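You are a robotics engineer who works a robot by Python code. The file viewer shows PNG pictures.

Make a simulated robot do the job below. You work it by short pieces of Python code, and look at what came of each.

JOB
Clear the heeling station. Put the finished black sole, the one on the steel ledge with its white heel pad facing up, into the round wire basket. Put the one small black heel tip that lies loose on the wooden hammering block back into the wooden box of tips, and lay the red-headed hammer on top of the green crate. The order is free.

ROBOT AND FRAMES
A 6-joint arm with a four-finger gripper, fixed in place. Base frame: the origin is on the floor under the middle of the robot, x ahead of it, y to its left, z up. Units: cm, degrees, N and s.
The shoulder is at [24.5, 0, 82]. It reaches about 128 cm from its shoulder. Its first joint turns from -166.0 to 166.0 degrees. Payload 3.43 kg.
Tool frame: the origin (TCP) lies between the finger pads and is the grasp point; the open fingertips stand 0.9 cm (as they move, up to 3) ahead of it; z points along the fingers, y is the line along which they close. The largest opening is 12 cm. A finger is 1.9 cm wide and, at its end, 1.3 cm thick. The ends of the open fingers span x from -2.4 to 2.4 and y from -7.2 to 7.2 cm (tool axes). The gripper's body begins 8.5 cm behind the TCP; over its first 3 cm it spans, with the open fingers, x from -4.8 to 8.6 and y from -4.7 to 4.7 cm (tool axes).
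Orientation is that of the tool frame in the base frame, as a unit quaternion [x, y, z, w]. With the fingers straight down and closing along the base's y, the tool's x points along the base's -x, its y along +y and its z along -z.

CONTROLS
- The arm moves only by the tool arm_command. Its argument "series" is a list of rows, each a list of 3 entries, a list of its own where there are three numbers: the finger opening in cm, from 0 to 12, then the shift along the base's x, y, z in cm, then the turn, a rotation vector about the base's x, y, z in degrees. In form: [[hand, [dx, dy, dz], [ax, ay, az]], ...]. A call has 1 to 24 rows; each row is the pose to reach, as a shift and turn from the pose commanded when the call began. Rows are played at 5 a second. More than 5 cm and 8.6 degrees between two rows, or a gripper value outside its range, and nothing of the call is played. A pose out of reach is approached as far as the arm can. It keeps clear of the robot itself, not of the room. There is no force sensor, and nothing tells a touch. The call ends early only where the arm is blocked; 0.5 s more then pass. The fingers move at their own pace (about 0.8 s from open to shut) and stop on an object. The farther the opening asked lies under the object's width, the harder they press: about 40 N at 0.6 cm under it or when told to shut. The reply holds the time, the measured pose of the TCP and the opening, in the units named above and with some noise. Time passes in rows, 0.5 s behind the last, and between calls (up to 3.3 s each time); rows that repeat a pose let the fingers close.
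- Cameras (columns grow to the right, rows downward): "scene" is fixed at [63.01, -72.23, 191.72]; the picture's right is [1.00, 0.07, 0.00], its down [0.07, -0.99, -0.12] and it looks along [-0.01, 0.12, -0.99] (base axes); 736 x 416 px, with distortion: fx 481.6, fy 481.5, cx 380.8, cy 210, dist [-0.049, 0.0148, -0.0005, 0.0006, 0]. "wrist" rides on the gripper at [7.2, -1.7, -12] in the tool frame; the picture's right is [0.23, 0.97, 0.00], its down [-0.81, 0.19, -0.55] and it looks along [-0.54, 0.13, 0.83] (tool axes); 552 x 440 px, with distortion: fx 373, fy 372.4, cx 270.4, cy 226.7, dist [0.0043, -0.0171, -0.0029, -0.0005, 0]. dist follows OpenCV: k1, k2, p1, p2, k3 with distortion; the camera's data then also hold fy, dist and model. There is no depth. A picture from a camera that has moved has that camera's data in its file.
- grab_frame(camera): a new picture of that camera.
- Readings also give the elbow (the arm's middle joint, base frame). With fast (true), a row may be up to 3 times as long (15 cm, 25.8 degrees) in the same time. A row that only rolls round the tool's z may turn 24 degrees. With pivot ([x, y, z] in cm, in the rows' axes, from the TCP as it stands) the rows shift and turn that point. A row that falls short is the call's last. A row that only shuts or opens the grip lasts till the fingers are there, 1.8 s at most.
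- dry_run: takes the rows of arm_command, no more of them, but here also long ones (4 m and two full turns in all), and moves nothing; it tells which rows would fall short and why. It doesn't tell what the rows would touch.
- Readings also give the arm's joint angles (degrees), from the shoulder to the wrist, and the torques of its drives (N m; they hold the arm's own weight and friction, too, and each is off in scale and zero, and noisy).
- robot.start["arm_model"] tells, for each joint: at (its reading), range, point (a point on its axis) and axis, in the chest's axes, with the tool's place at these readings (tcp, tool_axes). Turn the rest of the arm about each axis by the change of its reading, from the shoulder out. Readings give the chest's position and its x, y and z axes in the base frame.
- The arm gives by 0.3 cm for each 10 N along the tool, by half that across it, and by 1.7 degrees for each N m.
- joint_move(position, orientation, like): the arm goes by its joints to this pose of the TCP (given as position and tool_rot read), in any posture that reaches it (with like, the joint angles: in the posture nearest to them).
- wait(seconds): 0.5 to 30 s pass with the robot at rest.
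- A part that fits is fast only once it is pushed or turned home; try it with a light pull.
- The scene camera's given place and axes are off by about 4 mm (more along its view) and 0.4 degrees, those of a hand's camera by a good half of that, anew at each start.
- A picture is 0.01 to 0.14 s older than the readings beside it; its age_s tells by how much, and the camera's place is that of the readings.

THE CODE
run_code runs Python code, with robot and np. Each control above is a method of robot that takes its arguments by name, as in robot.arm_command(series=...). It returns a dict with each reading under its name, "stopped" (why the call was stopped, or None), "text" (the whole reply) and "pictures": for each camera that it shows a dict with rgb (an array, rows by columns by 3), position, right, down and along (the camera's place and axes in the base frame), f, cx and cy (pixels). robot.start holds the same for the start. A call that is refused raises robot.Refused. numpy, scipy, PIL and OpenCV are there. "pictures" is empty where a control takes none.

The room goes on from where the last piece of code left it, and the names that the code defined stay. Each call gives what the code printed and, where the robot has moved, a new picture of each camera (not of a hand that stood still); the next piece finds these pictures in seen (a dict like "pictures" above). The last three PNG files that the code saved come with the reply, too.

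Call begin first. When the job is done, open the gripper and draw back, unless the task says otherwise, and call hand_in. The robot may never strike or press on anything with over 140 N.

Request:
begin()

```text
The code runs in /workdir/runs/start0.
time: 0.0
position: [12.04, -50.13, 105.14]
tool_rot: [0.0, 1.0, 0.0, -0.002]
width: 11.96
joint angles: [105.8, -2.3, 0.0, 92.9, 0.7, 90.1, -105.8]
joint torques: [0.11, -18.65, -1.55, -20.51, -0.04, 0.08, 0.08]
elbow: [25.0, 1.91, 131.71]
chest position: [25.62, 0.14, 81.66]
chest axes: [[0.9999, 0.0, -0.0132], [0.0, 1.0, 0.0], [0.0132, 0.0, 0.9999]]
at 0 s; pictures: scene, wrist
```

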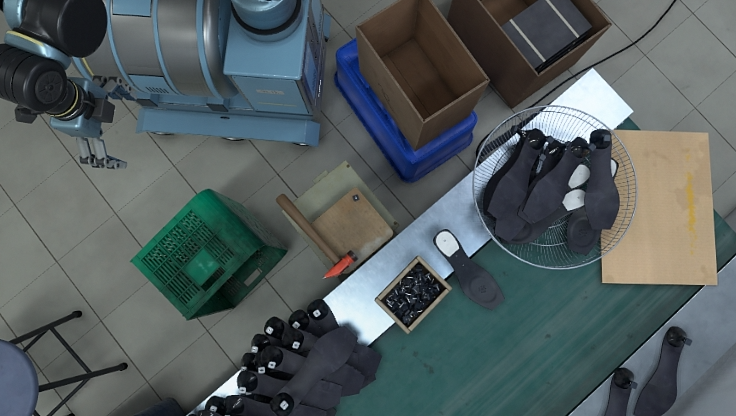

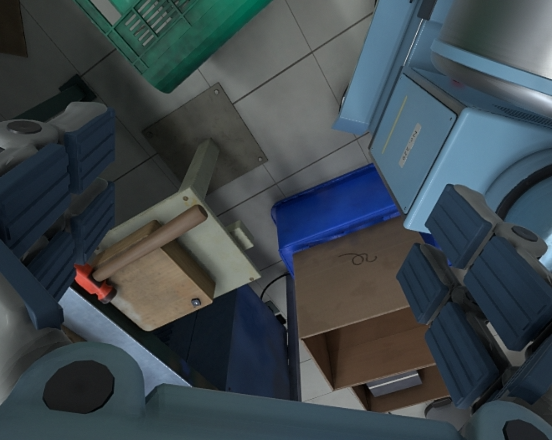

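```python
import cv2, json
from PIL import Image
s=robot.start
for k,v in s.items():
    if k!='pictures': print(k, v)
for c,p in s['pictures'].items():
    print(c,{k:v for k,v in p.items() if k!='rgb'})
im=s['pictures']['scene']['rgb']
Image.fromarray(im).resize((1472,832),Image.LANCZOS).save('scene0.png')
Image.fromarray(im[140:340,260:520]).resize((1300,1000),Image.LANCZOS).save('scene0c.png')
Image.fromarray(s['pictures']['wrist']['rgb']).resize((1104,880),Image.LANCZOS).save('wrist0.png')
```

```text
stopped None
text time: 0.0
position: [12.04, -50.13, 105.14]
tool_rot: [0.0, 1.0, 0.0, -0.002]
width: 11.96
joint angles: [105.8, -2.3, 0.0, 92.9, 0.7, 90.1, -105.8]
joint torques: [0.11, -18.65, -1.55, -20.51, -0.04, 0.08, 0.08]
elbow: [25.0, 1.91, 131.71]
chest position: [25.62, 0.14, 81.66]
chest axes: [[0.9999, 0.0, -0.0132], [0.0, 1.0, 0.0], [0.0132, 0.0, 0.9999]]
time 0.0
position [12.04, -50.13, 105.14]
tool_rot [0.0, 1.0, 0.0, -0.002]
width 11.96
joint angles [105.8, -2.3, 0.0, 92.9, 0.7, 90.1, -105.8]
joint torques [0.11, -18.65, -1.55, -20.51, -0.04, 0.08, 0.08]
elbow [25.0, 1.91, 131.71]
chest position [25.62, 0.14, 81.66]
chest axes [[0.9999, 0.0, -0.0132], [0.0, 1.0, 0.0], [0.0132, 0.0, 0.9999]]
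arm_model {'at': [105.77, -2.32, 0.0, 92.92, 0.69, 90.12, -105.77], 'range': [[-164.0, 164.0], [-52.0, 84.0], [0.0, 0.0], [28.0, 167.0], [-164.0, 164.0], [-115.0, 115.0], [-172.0, 172.0]], 'point': [[-0.87, 0.0, -15.66], [-1.08, 0.0, 0.34], [-1.12, 0.59, 15.27], [-1.19, 1.95, 50.12], [-13.15, -40.51, 47.71], [-15.87, -50.14, 47.67], [-15.71, -50.15, 41.18]], 'axis': [[0.0132, 0.0, -0.9999], [0.0, 0.0, 0.0], [0.0, 0.0, 0.0], [0.0, 0.0, 0.0], [-0.2718, -0.9624, -0.0036], [0.962, -0.2718, 0.0247], [0.0253, -0.0013, -0.9997]], 'slides': [False, False, False, False, False, False, False], 'tcp': [-15.25, -50.17, 23.38], 'tool_axes': [[-0.9997, 0.0, -0.0253], [0.0, 1.0, -0.0013], [0.0253, -0.0013, -0.9997]]}
scene {'position': array([ 63.01, -72.23, 191.72]), 'right': array([0.9974, 0.0718, 0.    ]), 'down': array([ 0.0713, -0.9899, -0.1224]), 'along': array([-0.0088,  0.1221, -0.9925]), 'f': 481.6, 'cx': 380.8, 'cy': 210.0, 'fy': 481.5, 'dist': array([-0.049 ,  0.0148, -0.0005,  0.0006,  0.    ]), 'model': 'radial', 'age_s': 0.06}
wrist {'position': array([  4.74, -51.86, 117.1 ]), 'right': array([-0.2293,  0.9733, -0.001 ]), 'down': array([0.812 , 0.1919, 0.5512]), 'along': array([ 0.5367,  0.1256, -0.8343]), 'f': 373.0, 'cx': 270.4, 'cy': 226.7, 'fy': 372.4, 'dist': array([ 0.0043, -0.0171, -0.0029, -0.0005,  0.    ]), 'model': 'radial', 'age_s': 0.038}
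at 0 s; pictures: scene0.png, scene0c.png, wrist0.png
```

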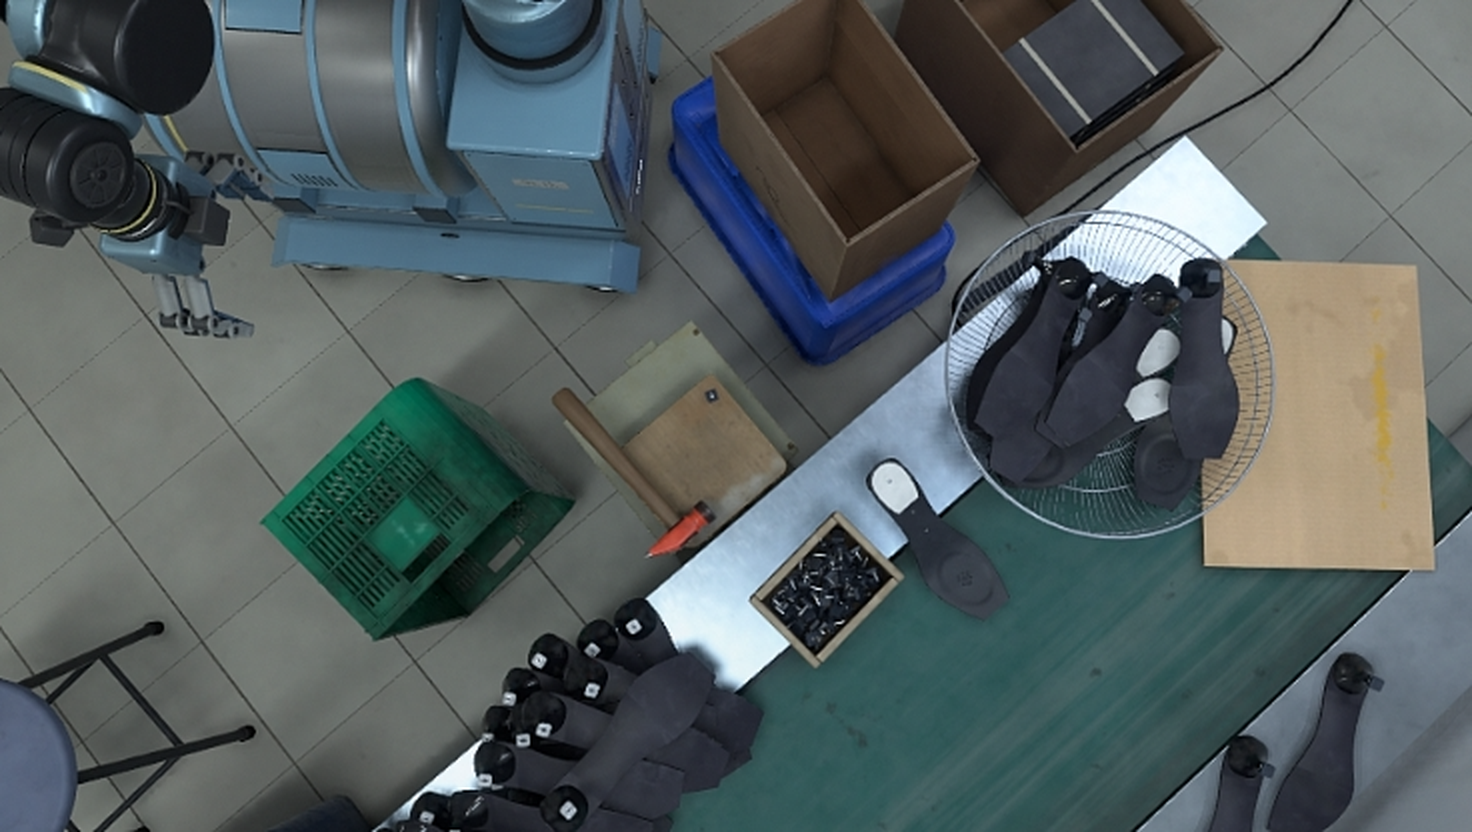

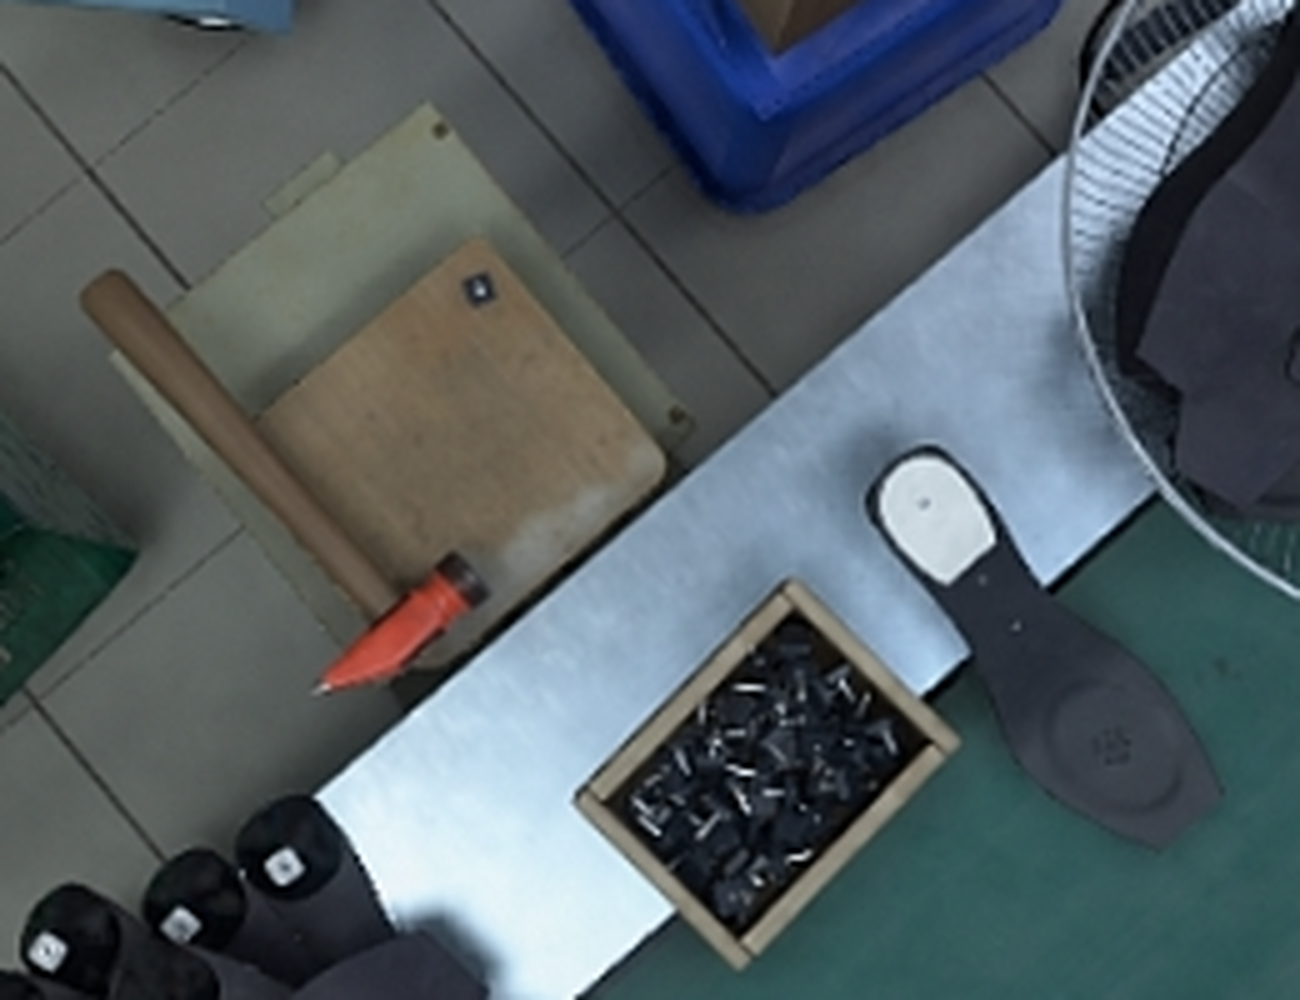

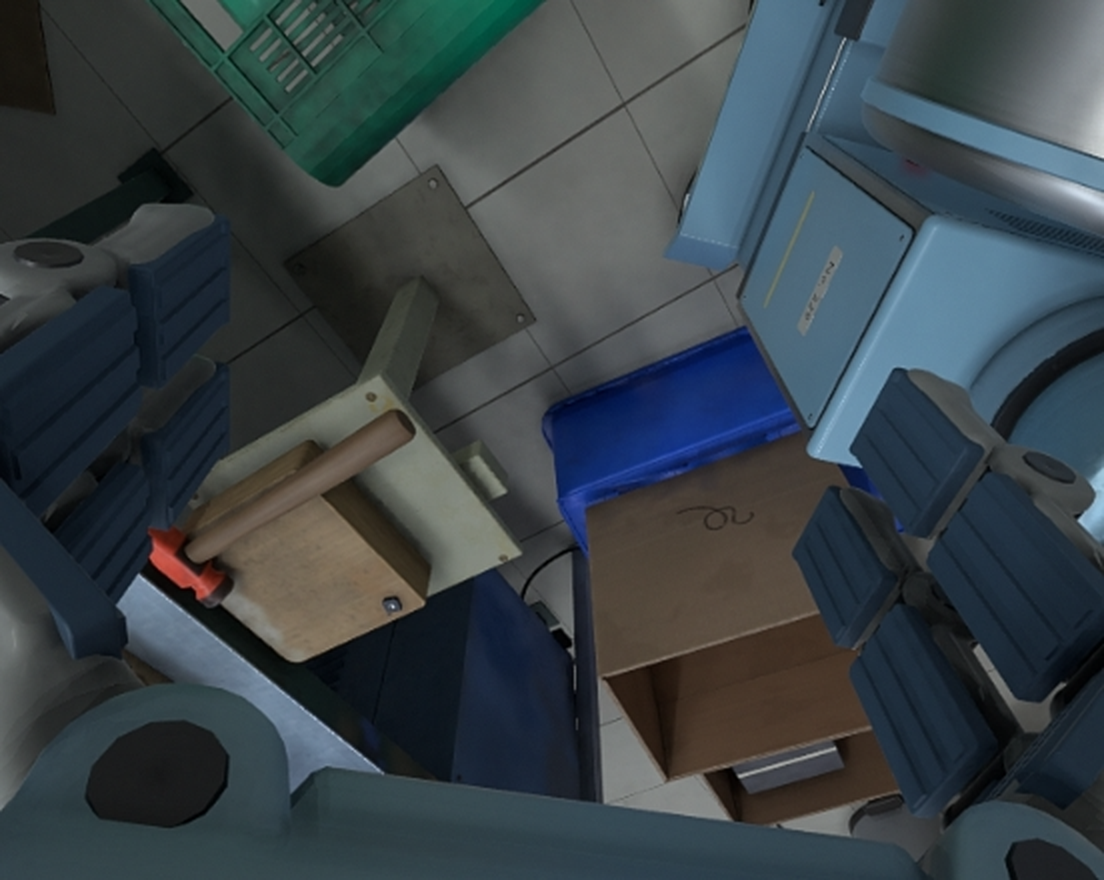

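```python
from scipy.spatial.transform import Rotation as Rot
def ray(p,u,v):
    K=np.array([[p['f'],0,p['cx']],[0,p.get('fy',p['f']),p['cy']],[0,0,1.]])
    n=cv2.undistortPoints(np.array([[[u,v]]],float),K,np.array(p['dist'],float))[0,0]
    d=n[0]*np.array(p['right'])+n[1]*np.array(p['down'])+np.array(p['along'])
    return np.array(p['position'],float), d/np.linalg.norm(d)
def proj(p,X):
    X=np.atleast_2d(np.array(X,float))-np.array(p['position'])
    C=np.stack([X@np.array(p['right']),X@np.array(p['down']),X@np.array(p['along'])],1)
    K=np.array([[p['f'],0,p['cx']],[0,p.get('fy',p['f']),p['cy']],[0,0,1.]])
    return cv2.projectPoints(C,np.zeros(3),np.zeros(3),K,np.array(p['dist'],float))[0][:,0]
def atz(p,u,v,z):
    o,d=ray(p,u,v); return o+d*(z-o[2])/d[2]
def tri(*obs):
    A=np.zeros((3,3));b=np.zeros(3);R=[]
    for p,u,v in obs:
        o,d=ray(p,u,v);M=np.eye(3)-np.outer(d,d);A+=M;b+=M@o;R.append((o,M))
    X=np.linalg.solve(A,b)
    return X.round(2),[round(float(np.linalg.norm(M@(X-o))),2) for o,M in R]
def crop(p,x0,y0,x1,y1,k,name,gain=1.0,gamma=1.0,grid=0):
    im=p['rgb'][y0:y1,x0:x1].astype(float)/255
    im=(np.clip(im*gain,0,1)**gamma*255).astype(np.uint8)
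    im=cv2.resize(im,None,fx=k,fy=k,interpolation=cv2.INTER_CUBIC)
    if grid:
        im=im.copy()
        for x in range((x0//grid+1)*grid,x1,grid):
            X=int((x-x0+.5)*k); cv2.line(im,(X,0),(X,10),(255,255,0),1); cv2.putText(im,str(x),(X-12,24),0,0.4,(255,255,0),1)
        for y in range((y0//grid+1)*grid,y1,grid):
            Y=int((y-y0+.5)*k); cv2.line(im,(0,Y),(10,Y),(255,255,0),1); cv2.putText(im,str(y),(12,Y+4),0,0.4,(255,255,0),1)
    Image.fromarray(im).save(name)
S0=s['pictures']['scene'];W0=s['pictures']['wrist']
def sc(x,y): return (S0,260+(x+.5)/5-.5,140+(y+.5)/5-.5)
def w2(x,y,p=W0): return (p,(x+.5)/2-.5,(y+.5)/2-.5)
print('tip',tri(sc(480,289),w2(392,604)))
print('block c1',tri(sc(480,235),w2(425,604)))
print('block c2',tri(sc(668,470),w2(295,662)))
print('handle end',tri(sc(100,285),w2(403,425)))
print('plate corner',tri(sc(430,102),w2(521,553)))
print('plate screw',tri(sc(440,130),w2(503,558)))
print('hammer face',tri(sc(465,575),w2(218,592)))
print('hammer neck',tri(sc(385,608),w2(192,550)))
```

```text
tip (array([ 55.19, -54.07,  68.22]), [0.15, 0.15])
block c1 (array([ 54.93, -51.16,  67.79]), [0.16, 0.16])
block c2 (array([ 65.62, -62.52,  67.76]), [0.35, 0.35])
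handle end (array([ 35.59, -55.44,  68.88]), [0.08, 0.08])
plate corner (array([ 51.27, -43.12,  62.67]), [0.17, 0.17])
plate screw (array([ 51.98, -44.71,  63.03]), [0.17, 0.17])
hammer face (array([ 55.69, -68.9 ,  69.72]), [0.16, 0.16])
hammer neck (array([ 51.71, -70.99,  69.32]), [0.01, 0.01])
at 0 s; pictures: none, as the robot has not moved
```

```python
R0=Rot.from_quat([0,1,0,0])
def Ry(yaw,tilt=0,roll=0):
    # yaw about base z; tilt about the tool's y; roll about tool's x
    return Rot.from_euler('z',yaw,degrees=True)*R0*Rot.from_euler('y',tilt,degrees=True)*Rot.from_euler('x',roll,degrees=True)
cmd={'p':np.array([12.04,-50.13,105.14]),'R':Rot.from_quat([0,1,0,-0.002]),'w':12.0}
last={}
def rows_to(p,R,w,step,astep):
    dp=np.array(p,float)-cmd['p']; rv=(R*cmd['R'].inv()).as_rotvec(degrees=True)
    n=int(max(1,np.ceil(np.linalg.norm(dp)/step),np.ceil(np.linalg.norm(rv)/astep)))
    return dp,rv,n
def show(r):
    print('t',r['time'],'pos',r['position'],'w',r['width'],'stopped',r['stopped'],'q',r['joint angles'],'tq',r['joint torques'])
def move(p=None,R=None,w=None,step=4.0,astep=7.0,hold=0,quiet=False):
    global last
    p=cmd['p'].copy() if p is None else np.array(p,float)
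    R=cmd['R'] if R is None else R
    w=cmd['w'] if w is None else w
    dp,rv,n=rows_to(p,R,w,step,astep)
    k=0
    while k<n:
        m=min(n-k,24-hold)
        rows=[[float(w),(dp*(i+1)/n).tolist(),(rv*(i+1)/n).tolist()] for i in range(m)]
        if k+m==n: rows+= [rows[-1]]*hold
        r=robot.arm_command(series=rows); last=r
        cmd['p']=cmd['p']+dp*m/n; cmd['R']=Rot.from_rotvec(rv*m/n,degrees=True)*cmd['R']; cmd['w']=w
        k+=m
        err=np.array(r['position'])-cmd['p']; ea=(Rot.from_quat(r['tool_rot'])*cmd['R'].inv()).magnitude()*57.3
        if r['stopped'] or np.linalg.norm(err)>1.0 or ea>3:
            print('!!! deviation',err.round(2),round(ea,1),r['text'])
            raise RuntimeError('stopped')
    if not quiet: show(r); print('   err',err.round(2),round(ea,2))
    return r
def dry(p,R):
    dp=np.array(p,float)-cmd['p']; rv=(R*cmd['R'].inv()).as_rotvec(degrees=True)
    r=robot.dry_run(series=[[cmd['w'],dp.tolist(),rv.tolist()]]); print(r['text'])
def grab(c='wrist'):
    return robot.grab_frame(camera=c)['pictures'][c]
dry([45,-60,105],Ry(0))
r=move([45,-60,105],Ry(0))
print(r['text'])
W1=grab()
crop(W1,0,0,552,440,2,'a.png')
```

```text
every row is in reach
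t 2.5 pos [44.99, -59.98, 105.01] w 11.96 stopped None q [72.5, 10.1, 0.0, 91.6, 0.5, 89.8, -72.5] tq [0.86, -27.68, -0.82, -20.1, 0.08, -0.02, -0.02]
   err [-0.01  0.02  0.01] 0.23
time: 2.5
position: [44.99, -59.98, 105.01]
tool_rot: [0.0, 1.0, 0.0, -0.002]
width: 11.96
joint angles: [72.5, 10.1, 0.0, 91.6, 0.5, 89.8, -72.5]
joint torques: [0.86, -27.68, -0.82, -20.1, 0.08, -0.02, -0.02]
elbow: [27.11, -8.16, 131.02]
joints allow a turn about the tool's z of: [240.0, -100.0]
chest position: [25.62, 0.13, 81.66]
chest axes: [[0.9999, 0.0, -0.0132], [0.0, 1.0, 0.0], [0.0132, 0.0, 0.9999]]
at 2 s; pictures: scene, wrist, a.png
```

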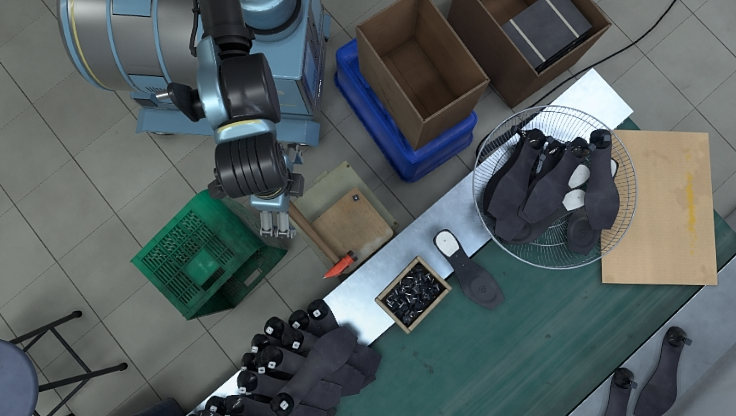

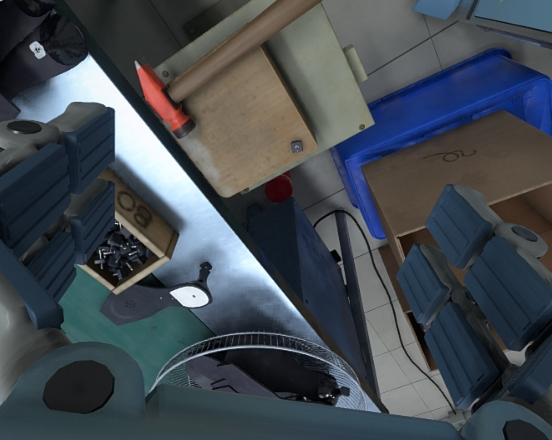

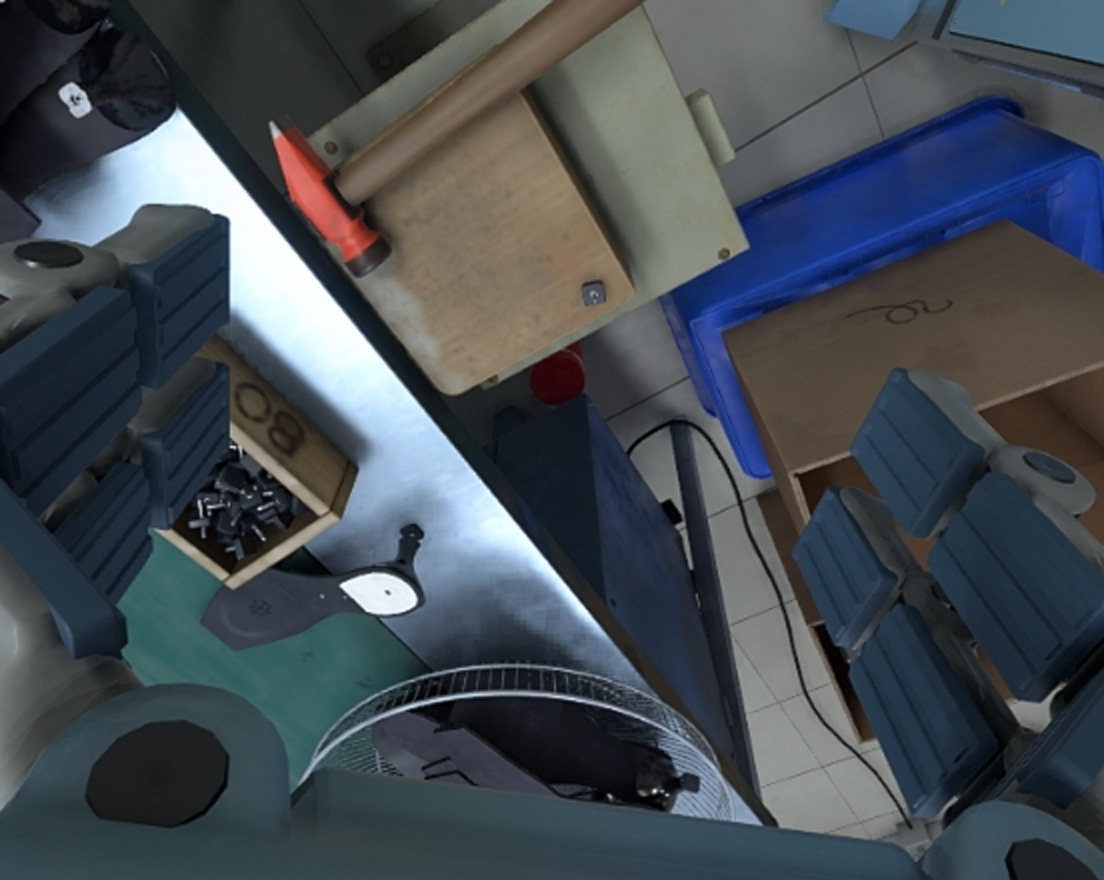

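```python
r=move([62,-68,105],Ry(0))
W2=grab(); crop(W2,0,0,552,440,2,'a.png')
r=move([82,-55,112],Ry(0))
W3=grab(); crop(W3,0,0,552,440,2,'b.png',gamma=0.8)
```

```text
t 4.7 pos [61.77, -68.08, 104.81] w 11.96 stopped None q [62.4, 27.1, 0.0, 85.3, 0.8, 89.5, -62.4] tq [0.65, -37.79, -0.87, -20.2, 0.02, -0.07, -0.05]
   err [-0.23 -0.08 -0.19] 0.16
t 6.9 pos [81.82, -55.11, 111.81] w 11.96 stopped None q [44.8, 31.1, 0.0, 73.4, 0.6, 89.3, -44.8] tq [0.5, -40.22, -1.03, -20.23, 0.15, 0.06, -0.03]
   err [-0.18 -0.11 -0.19] 0.16
at 7 s; pictures: scene, wrist, a.png, b.png
```

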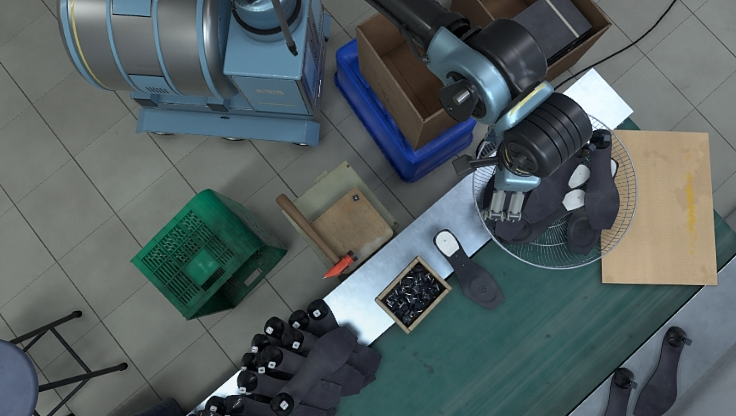

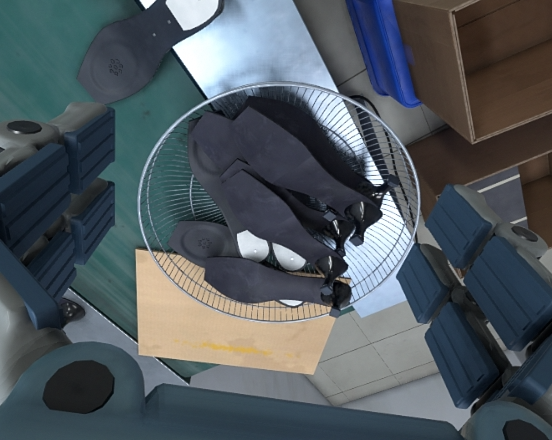

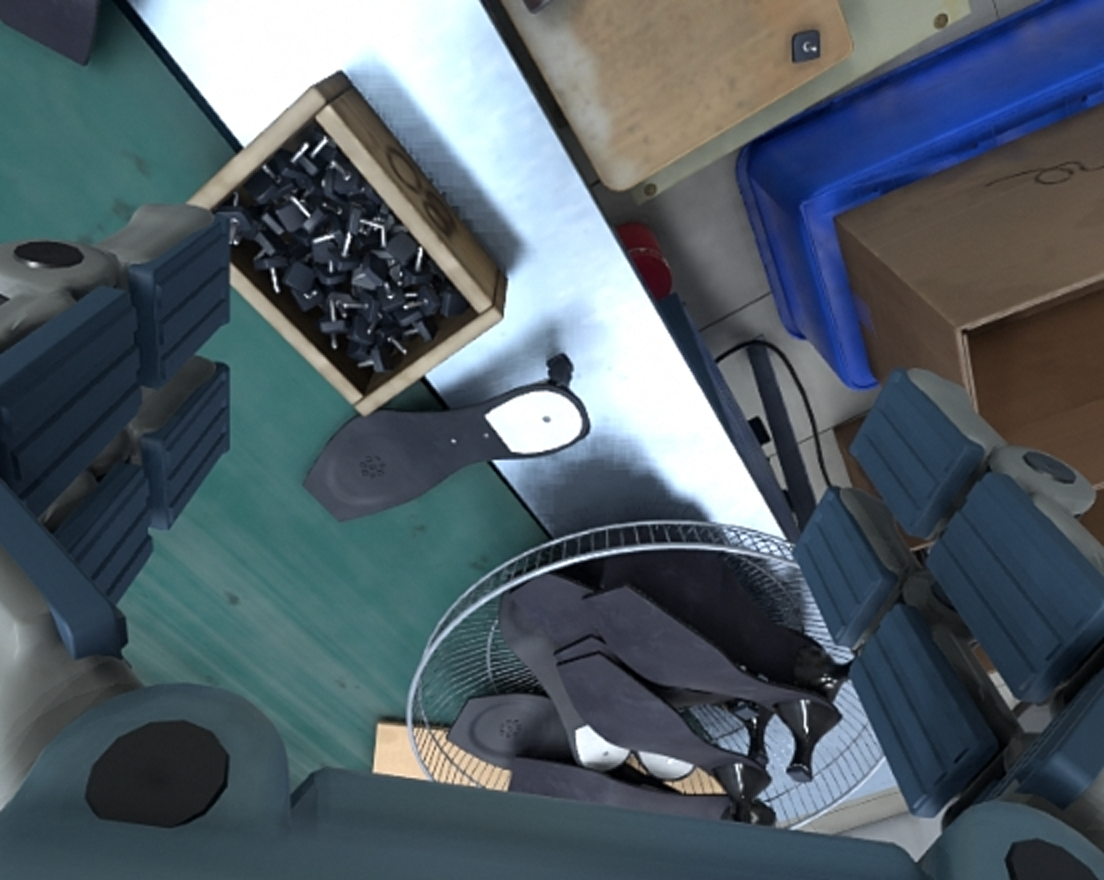

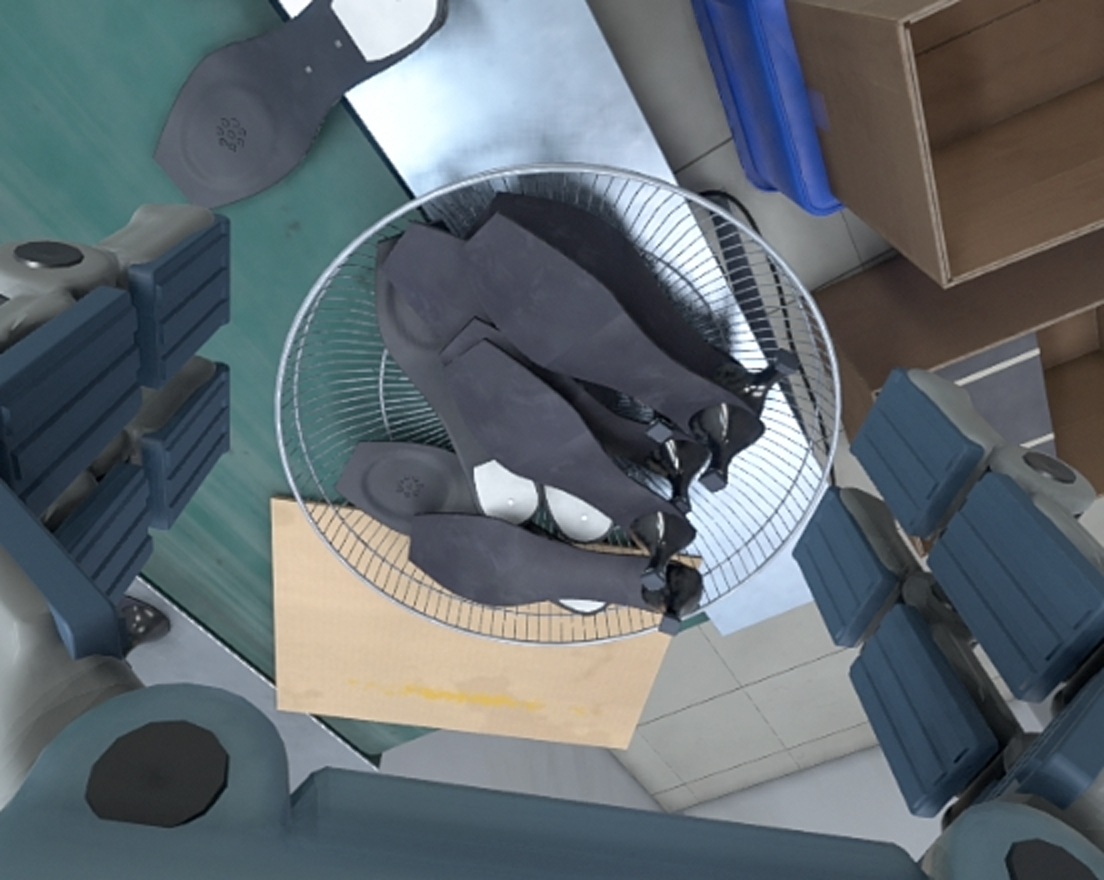

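```python
a=lambda x,y:w2(x,y,W1); b=lambda x,y:w2(x,y,W2); c=lambda x,y:w2(x,y,W3)
print('tip',tri(a(594,294),b(806,46)),tri(a(594,294),b(806,46),w2(392,604)),tri(a(594,294),b(806,46),w2(392,604),sc(480,289)))
print('pad nail',tri(a(388,592),b(546,420)),tri(a(388,592),b(546,420),sc(923,503)))
print('nail1',tri(b(486,436),c(338,44)),tri(b(486,436),c(338,44),sc(982,580)))
print('nail2',tri(b(453,441),c(308,69)),tri(a(322,596),b(453,441),c(308,69),sc(1017,627)))
print('flower',tri(a(260,607),b(372,467),c(231,134)),tri(a(260,607),b(372,467),c(231,134),sc(1111,746)))
print('toe1',tri(a(201,622),b(304,483),c(154,156),sc(1160,851)))
print('toe2',tri(a(234,650),b(340,521),sc(1224,795)))
print('heel bottom',tri(a(412,532),b(559,362)))
print('box corners',tri(a(339,518),b(503,316),sc(790,578)),tri(a(229,589),b(364,416),sc(962,742)),tri(b(315,87),sc(574,800)))
print('box bottom',tri(a(358,468),b(507,277)))
print('block corner',tri(a(450,394),b(620,190)))
# basket rim
from scipy.optimize import least_squares
pts3=[(277,410),(300,300),(400,207),(560,165),(700,193),(800,285),(839,400),(820,490),(720,603),(560,643),(430,617),(320,530)]
pts2=[(408,700),(440,632),(520,578),(660,548),(740,553),(430,775)]
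ptsS=[(945,370),(990,262),(1110,211),(1230,270),(1275,380),(1220,495),(1110,539),(1000,490)]
def res(x):
    o=[]
    for P,pts in((W3,pts3),(W2,pts2),(S0,ptsS)):
        for u,v in pts:
            X=atz(*w2(u,v,P),x[2]); o.append(np.hypot(X[0]-x[0],X[1]-x[1])-x[3])
    return o
f=least_squares(res,[100,-50,85,18]);print(f.x,np.round(f.fun,1))
print('basket white pads',tri(b(606,753),c(511,502)),'flower',tri(b(509,729),c(409,487)))
print('basket heel',tri(b(800,773),c(714,483)),'toe top',tri(b(628,587),c(499,213)), tri(b(596,652),c(485,339)))
```

```text
tip (array([ 55.34, -54.19,  69.21]), [0.02, 0.02]) (array([ 55.48, -53.94,  68.14]), [0.25, 0.16, 0.12]) (array([ 55.34, -54.04,  68.33]), [0.3, 0.11, 0.19, 0.27])
pad nail (array([ 77.58, -63.93,  77.54]), [0.01, 0.01]) (array([ 77.53, -64.06,  77.59]), [0.14, 0.12, 0.25])
nail1 (array([ 81.43, -67.16,  74.66]), [0.05, 0.05]) (array([ 81.23, -67.32,  74.77]), [0.21, 0.25, 0.43])
nail2 (array([ 83.45, -69.21,  72.95]), [0.04, 0.04]) (array([ 83.22, -69.33,  73.38]), [0.18, 0.16, 0.25, 0.48])
flower (array([ 89.01, -74.76,  70.35]), [0.16, 0.13, 0.1]) (array([ 88.79, -74.86,  70.5 ]), [0.15, 0.16, 0.32, 0.51])
toe1 (array([ 91.37, -79.77,  70.83]), [0.25, 0.25, 0.26, 0.54])
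toe2 (array([ 94.11, -76.86,  71.16]), [0.14, 0.34, 0.41])
heel bottom (array([ 76.31, -63.24,  71.94]), [0.09, 0.09])
box corners (array([ 71.46, -68.04,  77.61]), [0.11, 0.16, 0.26]) (array([ 80.02, -75.13,  77.4 ]), [0.07, 0.29, 0.27]) (array([ 62.16, -79.24,  76.8 ]), [0.22, 0.22])
box bottom (array([ 71.36, -67.88,  71.81]), [0.01, 0.01])
block corner (array([ 65.19, -62.23,  69.24]), [0.12, 0.12])
[102.97871756 -49.07532354  79.53879007  19.6615095 ] [-0.3  0.1 -0.2 -0.1  0.1 -0.1  0.2  0.3  0.8  0.2 -0.1 -0.3 -0.   0.2
  0.1 -0.1 -0.1 -0.4  0.2 -0.6 -0.4 -0.4  0.1 -0.1  0.7  0.4]
basket white pads (array([109.95, -50.8 ,  77.06]), [0.05, 0.05]) flower (array([112.71, -59.  ,  74.  ]), [0.01, 0.01])
basket heel (array([100.67, -38.51,  83.07]), [0.07, 0.07]) toe top (array([ 86.98, -56.21,  80.81]), [0.07, 0.07]) (array([ 96.09, -55.56,  78.36]), [0.07, 0.07])
at 7 s; pictures: none, as the robot has not moved
```

```python
V={}
move([57,-60,108],Ry(0))
move([53,-58,88],Ry(0),hold=2); V['a']=grab()
move([55,-58,90],Ry(60),hold=2); V['b']=grab()
move([55,-58,90],Ry(-45),hold=2); V['c']=grab()
move([55,-58,90],Ry(-110),hold=2); V['d']=grab()
move([55,-58,90],Ry(-180),hold=2); V['e']=grab()
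Image.fromarray(np.vstack([np.hstack([V['a']['rgb'],V['b']['rgb'],V['c']['rgb']]),np.hstack([V['d']['rgb'],V['e']['rgb'],W1['rgb']])])).save('a.png')
```

```text
t 8.9 pos [56.86, -60.01, 107.98] w 11.96 stopped None q [63.1, 15.4, 0.0, 86.2, 1.0, 89.5, -63.1] tq [-0.41, -29.9, -1.06, -21.37, -0.01, 0.13, -0.02]
   err [-0.14 -0.01 -0.02] 0.26
t 10.5 pos [52.58, -58.04, 87.93] w 11.96 stopped None q [65.4, 15.2, 0.0, 112.8, 0.9, 89.5, -65.4] tq [0.05, -28.82, -0.38, -19.38, -0.08, 0.1, -0.01]
   err [-0.42 -0.04 -0.07] 0.11
t 12.8 pos [54.93, -58.03, 89.97] w 11.96 stopped None q [63.7, 15.4, 0.0, 109.8, 1.1, 89.7, -123.8] tq [1.34, -29.99, -1.27, -19.69, 0.1, 0.05, 0.01]
   err [-0.07 -0.03 -0.03] 0.46
t 16.3 pos [54.98, -58.11, 89.92] w 11.96 stopped None q [63.6, 15.2, 0.0, 109.9, 0.8, 89.2, -18.4] tq [0.68, -29.11, -0.34, -19.85, 0.1, 0.0, 0.02]
   err [-0.02 -0.11 -0.08] 0.57
t 18.9 pos [54.86, -58.09, 89.94] w 11.96 stopped None q [63.5, 15.3, 0.0, 109.9, 0.5, 89.5, 46.7] tq [-0.19, -28.14, -0.83, -20.06, -0.01, 0.07, 0.06]
   err [-0.14 -0.09 -0.06] 0.31
t 21.5 pos [54.87, -58.08, 89.94] w 11.96 stopped None q [63.5, 15.5, 0.0, 109.9, 0.3, 89.9, 116.4] tq [0.85, -29.7, -1.02, -19.74, 0.06, -0.09, 0.0]
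   err [-0.13 -0.08 -0.06] 0.53
at 22 s; pictures: scene, wrist, a.png
```

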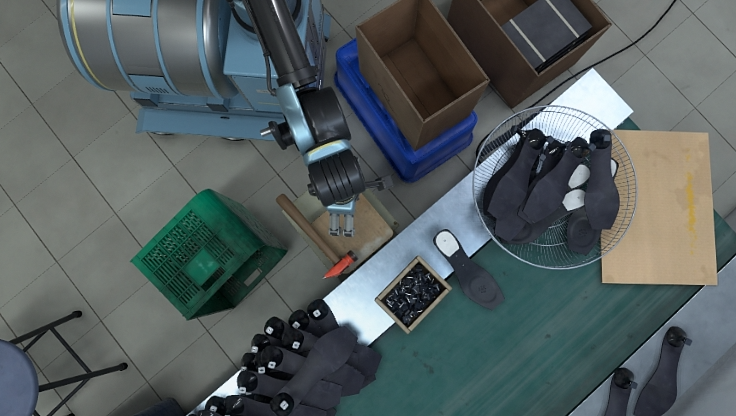

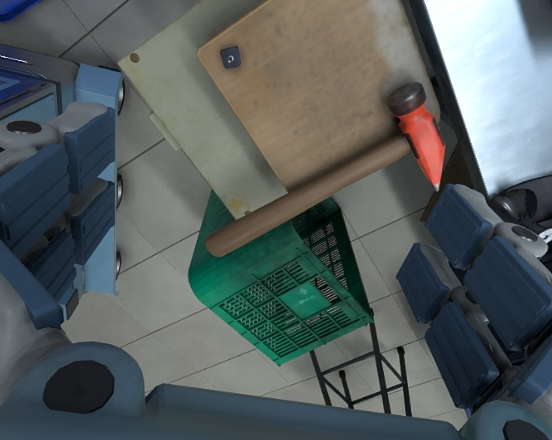

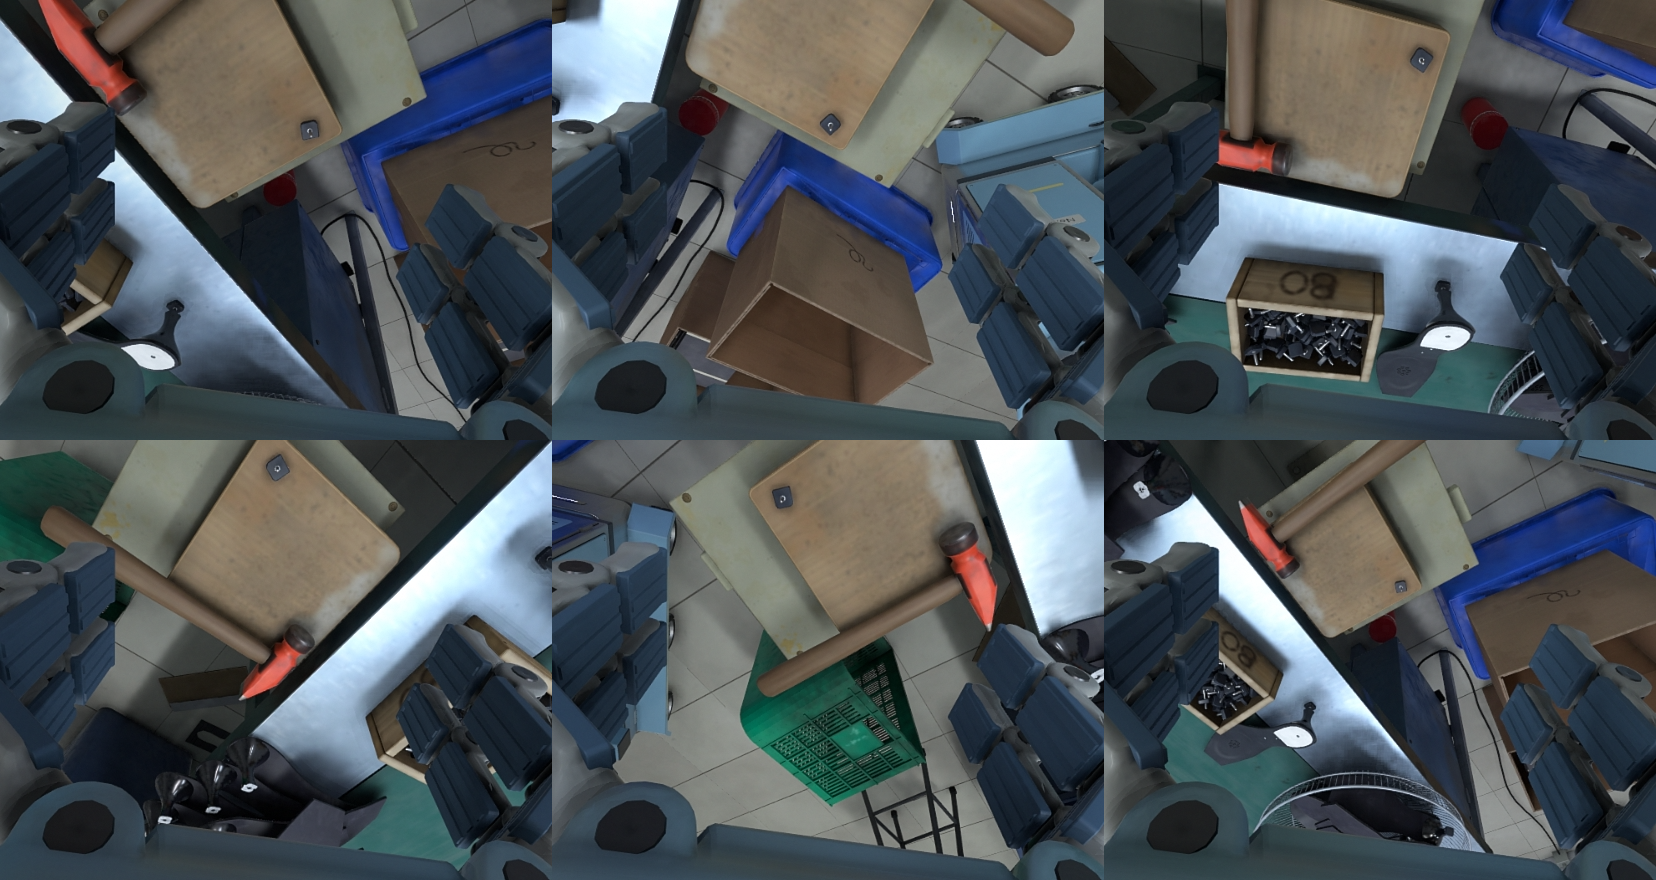

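```python
def sv(P,x,y): return (P,x,y)
print(tri((S0,131,261),(V['e'],279,366)),tri((S0,188,319),(V['e'],374,321)))
move([30,-72,88],Ry(-180),hold=2); V['f']=grab()
move([18,-72,85],Ry(-110),hold=2); V['g']=grab()
move([8,-80,85],Ry(-20),hold=2); V['h']=grab()
crop(V['f'],0,0,552,440,2,'a.png');crop(V['g'],0,0,552,440,2,'b.png');crop(V['h'],0,0,552,440,2,'c.png')
```

```text
(array([-12.34, -75.72,  47.29]), [0.35, 0.35]) (array([  7.32, -91.53,  47.29]), [0.54, 0.54])
t 24.4 pos [29.9, -72.11, 88.04] w 11.96 stopped None q [86.8, 24.4, 0.0, 109.4, 0.5, 90.1, 93.4] tq [0.16, -34.52, -1.25, -19.95, -0.04, 0.09, 0.08]
   err [-0.1  -0.11  0.04] 0.43
t 27.1 pos [17.83, -72.05, 84.92] w 11.96 stopped None q [96.4, 25.8, 0.0, 113.2, 0.8, 89.7, 13.4] tq [0.4, -35.29, -0.98, -19.74, -0.03, 0.02, -0.01]
   err [-0.17 -0.05 -0.08] 0.33
t 30.2 pos [7.81, -80.07, 84.99] w 11.96 stopped None q [102.8, 36.6, 0.0, 106.5, 0.9, 90.2, -82.9] tq [0.14, -42.41, -1.35, -19.99, -0.11, -0.05, -0.05]
   err [-0.19 -0.07 -0.01] 0.22
at 30 s; pictures: scene, wrist, a.png, b.png, c.png
```

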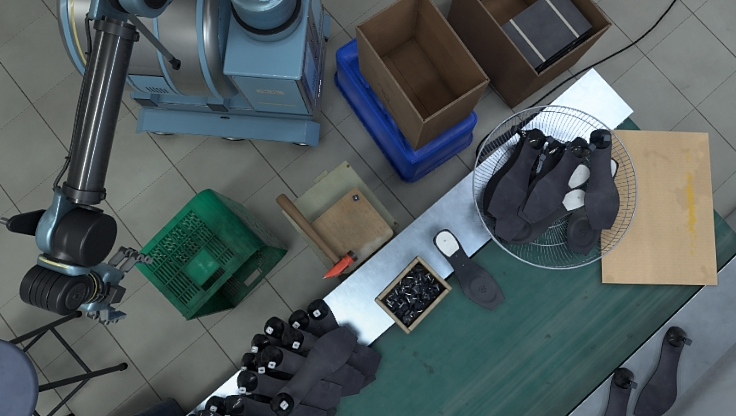

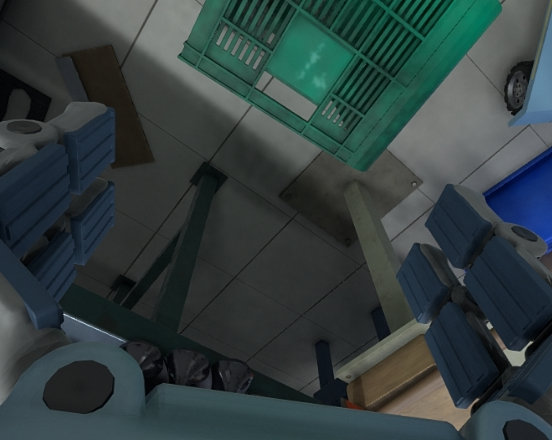

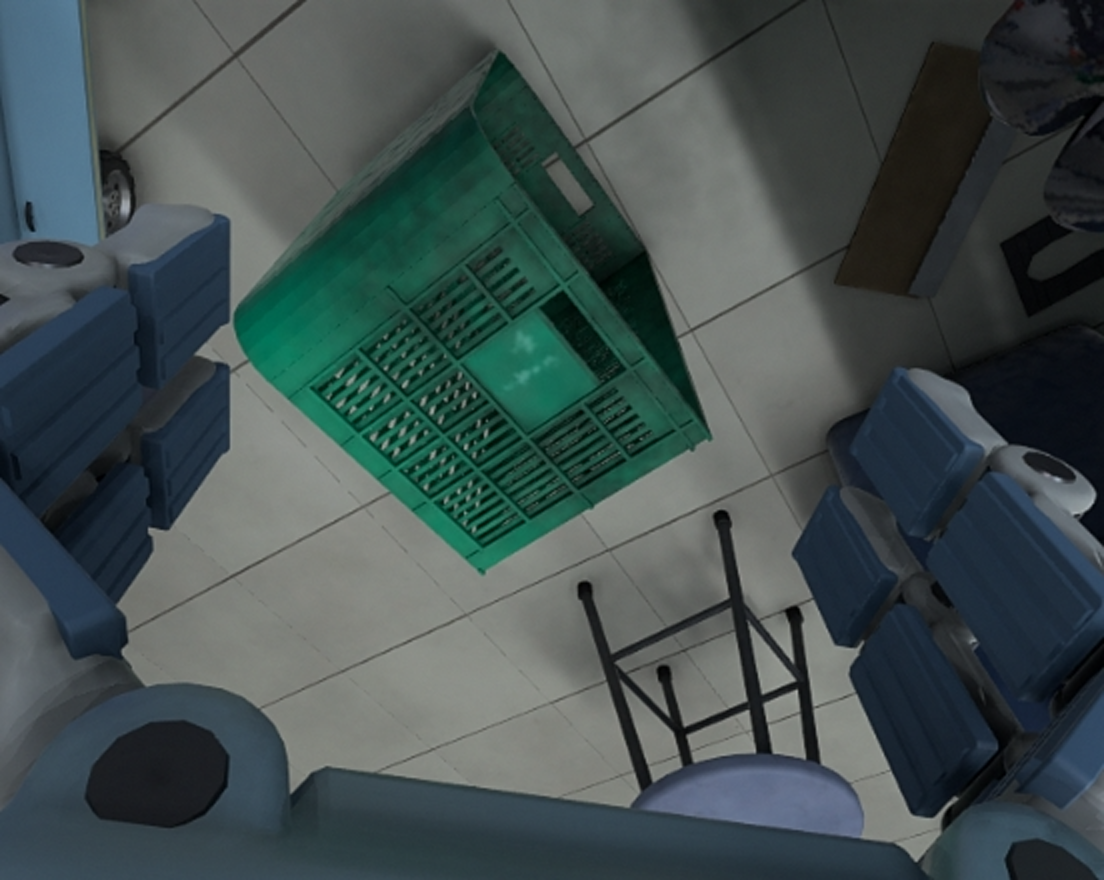

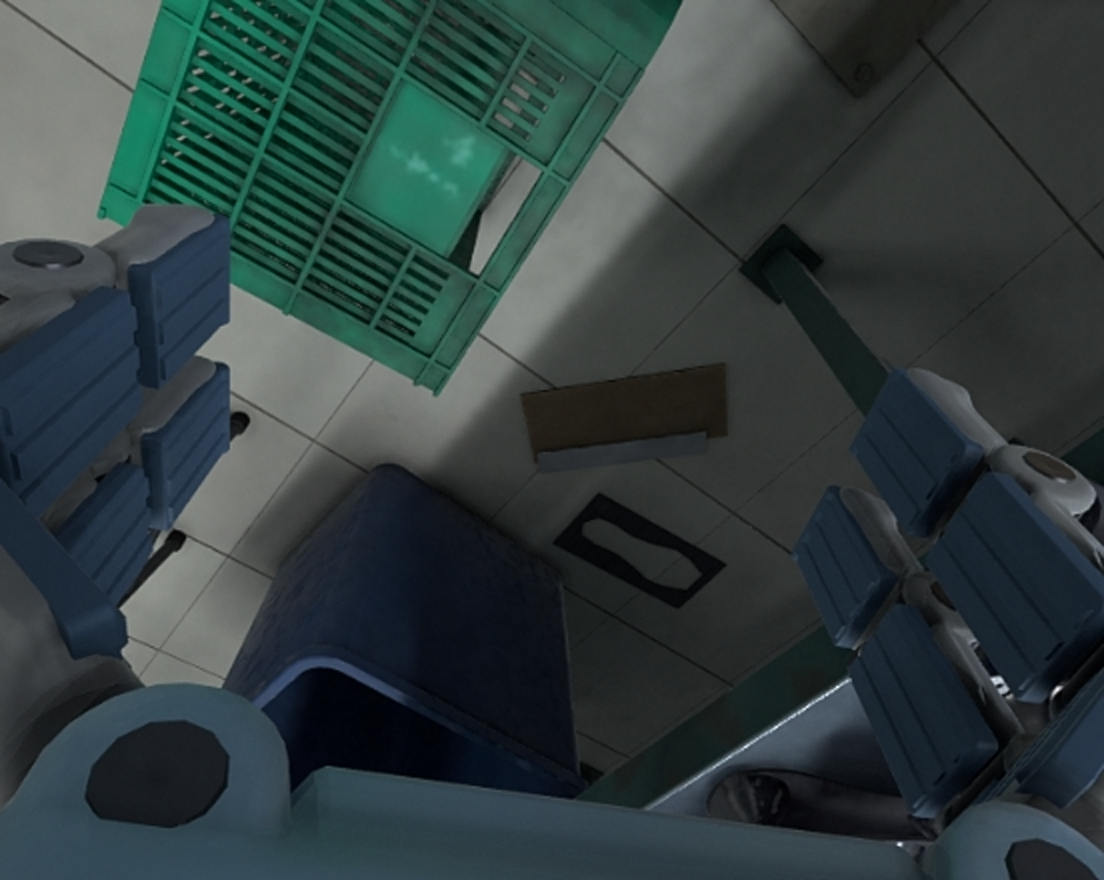

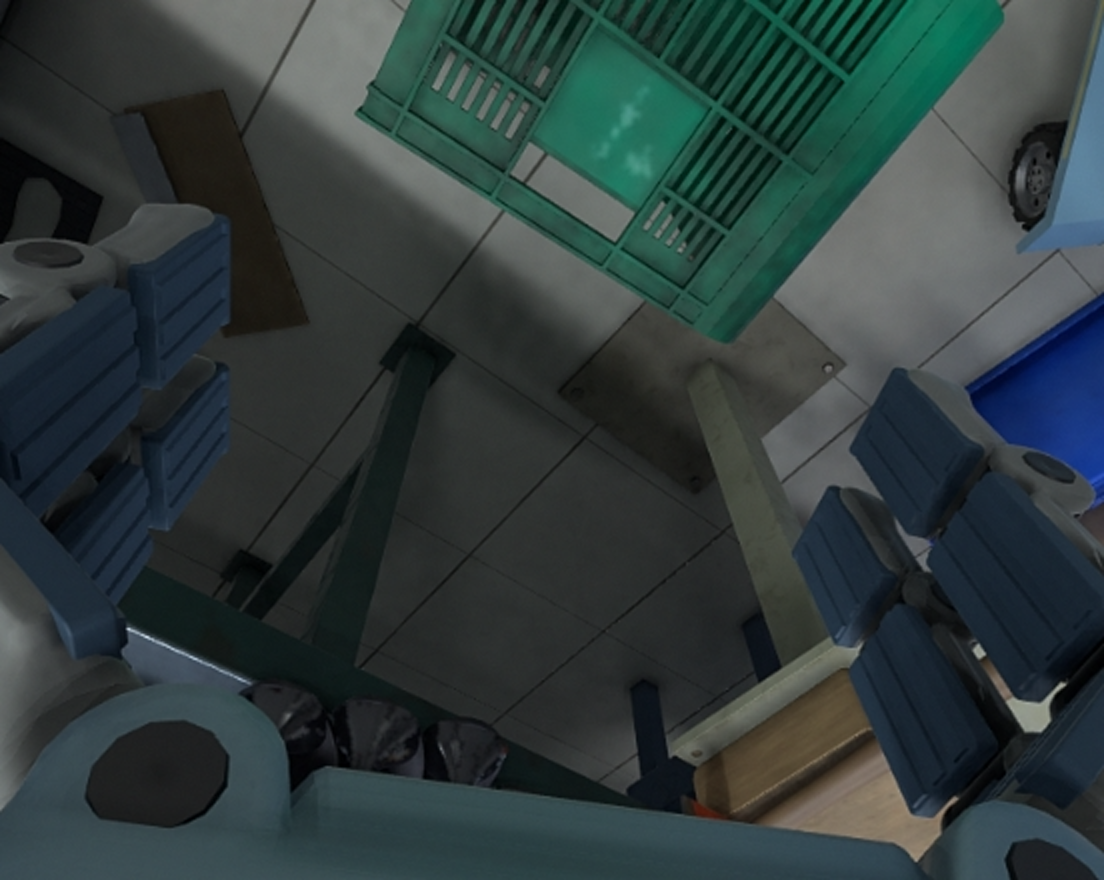

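```python
V.update({'0':W0,'1':W1,'2':W2,'3':W3})
mask=np.full((440,552),255,np.uint8)
cv2.fillPoly(mask,[np.array([(0,110),(70,95),(122,100),(122,260),(75,300),(70,335),(130,340),(155,380),(440,410),(425,350),(392,280),(410,235),(440,178),(470,180),(552,225),(552,440),(0,440)])],0)
sift=cv2.SIFT_create(contrastThreshold=0.01)
clahe=cv2.createCLAHE(2.0,(4,4))
F={}
for k,p in V.items():
    g=cv2.resize(clahe.apply(cv2.cvtColor(p['rgb'],cv2.COLOR_RGB2GRAY)),None,fx=2,fy=2,interpolation=cv2.INTER_CUBIC)
    kp,de=sift.detectAndCompute(g,cv2.resize(mask,None,fx=2,fy=2))
    F[k]=((np.array([q.pt for q in kp])-0.25+.5)/2-.5,de)
def norm(p,uv):
    K=np.array([[p['f'],0,p['cx']],[0,p.get('fy',p['f']),p['cy']],[0,0,1.]])
    n=cv2.undistortPoints(np.array(uv,float).reshape(-1,1,2),K,np.array(p['dist'],float))[:,0]
    n=np.c_[n,np.ones(len(n))]; return n/np.linalg.norm(n,axis=1)[:,None]
def CM(p): return np.stack([p['right'],p['down'],p['along']],1)
def epi(o1,d1,o2,d2):
    n=np.cross(d1,d2); nn=np.linalg.norm(n,axis=1); bb=o2-o1
    dist=(n@bb)/nn
    t1=np.einsum('ij,ij->i',np.cross(bb,d2),n)/nn**2; t2=np.einsum('ij,ij->i',np.cross(bb,d1),n)/nn**2
    return dist/np.sqrt(t1**2+t2**2)*373,t1,t2,nn
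M=[];keys=list(V)
bf=cv2.BFMatcher()
for i,k1 in enumerate(keys):
    for k2 in keys[i+1:]:
        m=[x for x,y in bf.knnMatch(F[k1][1],F[k2][1],k=2) if x.distance<0.72*y.distance]
        if len(m)<5: continue
        n1=norm(V[k1],F[k1][0][[x.queryIdx for x in m]]);n2=norm(V[k2],F[k2][0][[x.trainIdx for x in m]])
        e,t1,t2,nn=epi(V[k1]['position'],n1@CM(V[k1]).T,V[k2]['position'],n2@CM(V[k2]).T)
        ok=(abs(e)<5)&(t1>15)&(t2>15)&(t1<170)&(nn>0.05)
        if ok.sum()>=8: M.append((k1,k2,n1[ok],n2[ok])); print(k1,k2,len(m),ok.sum(),np.median(e[ok]).round(2),np.std(e[ok]).round(2))
def campose(k,x):
    i=keys.index(k); C=CM(V[k]); y=x[6+6*i:12+6*i]
    return V[k]['position']+C@x[3:6]+y[3:], Rot.from_rotvec(y[:3],degrees=True).as_matrix()@C@Rot.from_rotvec(x[:3],degrees=True).as_matrix()
def res(x):
    P={k:campose(k,x) for k in keys};o=[]
    for k1,k2,n1,n2 in M:
        e=epi(P[k1][0],n1@P[k1][1].T,P[k2][0],n2@P[k2][1].T)[0]/0.4
        o.append(np.sign(e)*np.sqrt(np.log1p(e**2))*min(1,np.sqrt(60/len(e))))
    o.append(x[:3]/0.25);o.append(x[3:6]/0.25)
    y=x[6:].reshape(-1,6);o.append((y[:,:3]/0.06).ravel());o.append((y[:,3:]/0.04).ravel())
    return np.concatenate(o)
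f=least_squares(res,np.zeros(6+6*len(keys)));X=f.x
print(X[:6].round(3),np.sqrt(np.diag(np.linalg.inv(f.jac.T@f.jac)))[:6].round(3));print(X[6:].reshape(-1,6).round(2))
```

```text
a b 194 153 -2.24 0.81
a c 235 201 0.19 0.66
a d 172 135 -2.08 0.34
a e 132 85 -2.08 0.69
a 0 66 33 -0.02 0.86
a 1 269 180 0.7 0.82
a 2 113 80 -0.03 0.75
b c 162 110 -2.72 0.57
b d 148 92 -2.99 0.71
b e 110 68 -1.74 0.68
b 0 65 25 -1.15 1.34
b 1 195 156 -1.41 0.66
b 2 123 89 1.39 0.61
b 3 47 10 0.65 0.51
c d 204 172 -2.56 0.54
c e 111 75 -2.8 0.42
c 0 46 14 0.49 0.39
c 1 207 158 0.9 0.67
c 2 146 115 -1.58 0.53
d e 194 174 -0.77 0.37
d f 48 16 0.25 0.5
d g 50 21 -0.37 0.56
d 0 47 16 -1.21 0.27
d 1 169 137 -0.73 0.4
d 2 102 70 -2.74 0.29
e f 120 61 0.15 0.72
e g 70 14 -1.56 0.4
e h 106 17 -1.86 2.09
e 0 67 16 -1.32 0.42
e 1 139 94 -0.97 0.41
e 2 96 49 -3.16 0.23
f g 132 54 -1.56 1.28
f h 103 17 -2.05 1.55
g h 124 45 -0.93 1.43
g 0 62 13 0.39 0.65
h 0 74 20 0.45 1.48
0 1 98 40 -0.22 1.05
1 2 168 119 0.18 0.89
2 3 70 33 -0.35 1.67
[ 0.041 -0.096 -0.006 -0.118  0.127  0.117] [0.036 0.037 0.044 0.02  0.141 0.208]
[[ 0.    0.03  0.04 -0.03 -0.02 -0.04]
 [ 0.02  0.   -0.01  0.04  0.03  0.03]
 [-0.04 -0.02 -0.05 -0.02 -0.06  0.04]
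 [ 0.04  0.01  0.03  0.    0.06 -0.03]
 [-0.02 -0.03 -0.03  0.01 -0.04 -0.01]
 [ 0.01 -0.01 -0.05 -0.   -0.   -0.01]
 [-0.02  0.02  0.05  0.01 -0.03  0.01]
 [ 0.02 -0.02 -0.02  0.    0.01 -0.01]
 [-0.03 -0.07  0.03  0.02  0.01  0.02]
 [ 0.11  0.11 -0.   -0.06  0.04 -0.02]
 [-0.08 -0.05  0.01  0.04  0.01  0.01]
 [ 0.01  0.01  0.01  0.01 -0.01 -0.  ]]
at 30 s; pictures: none, as the robot has not moved
```

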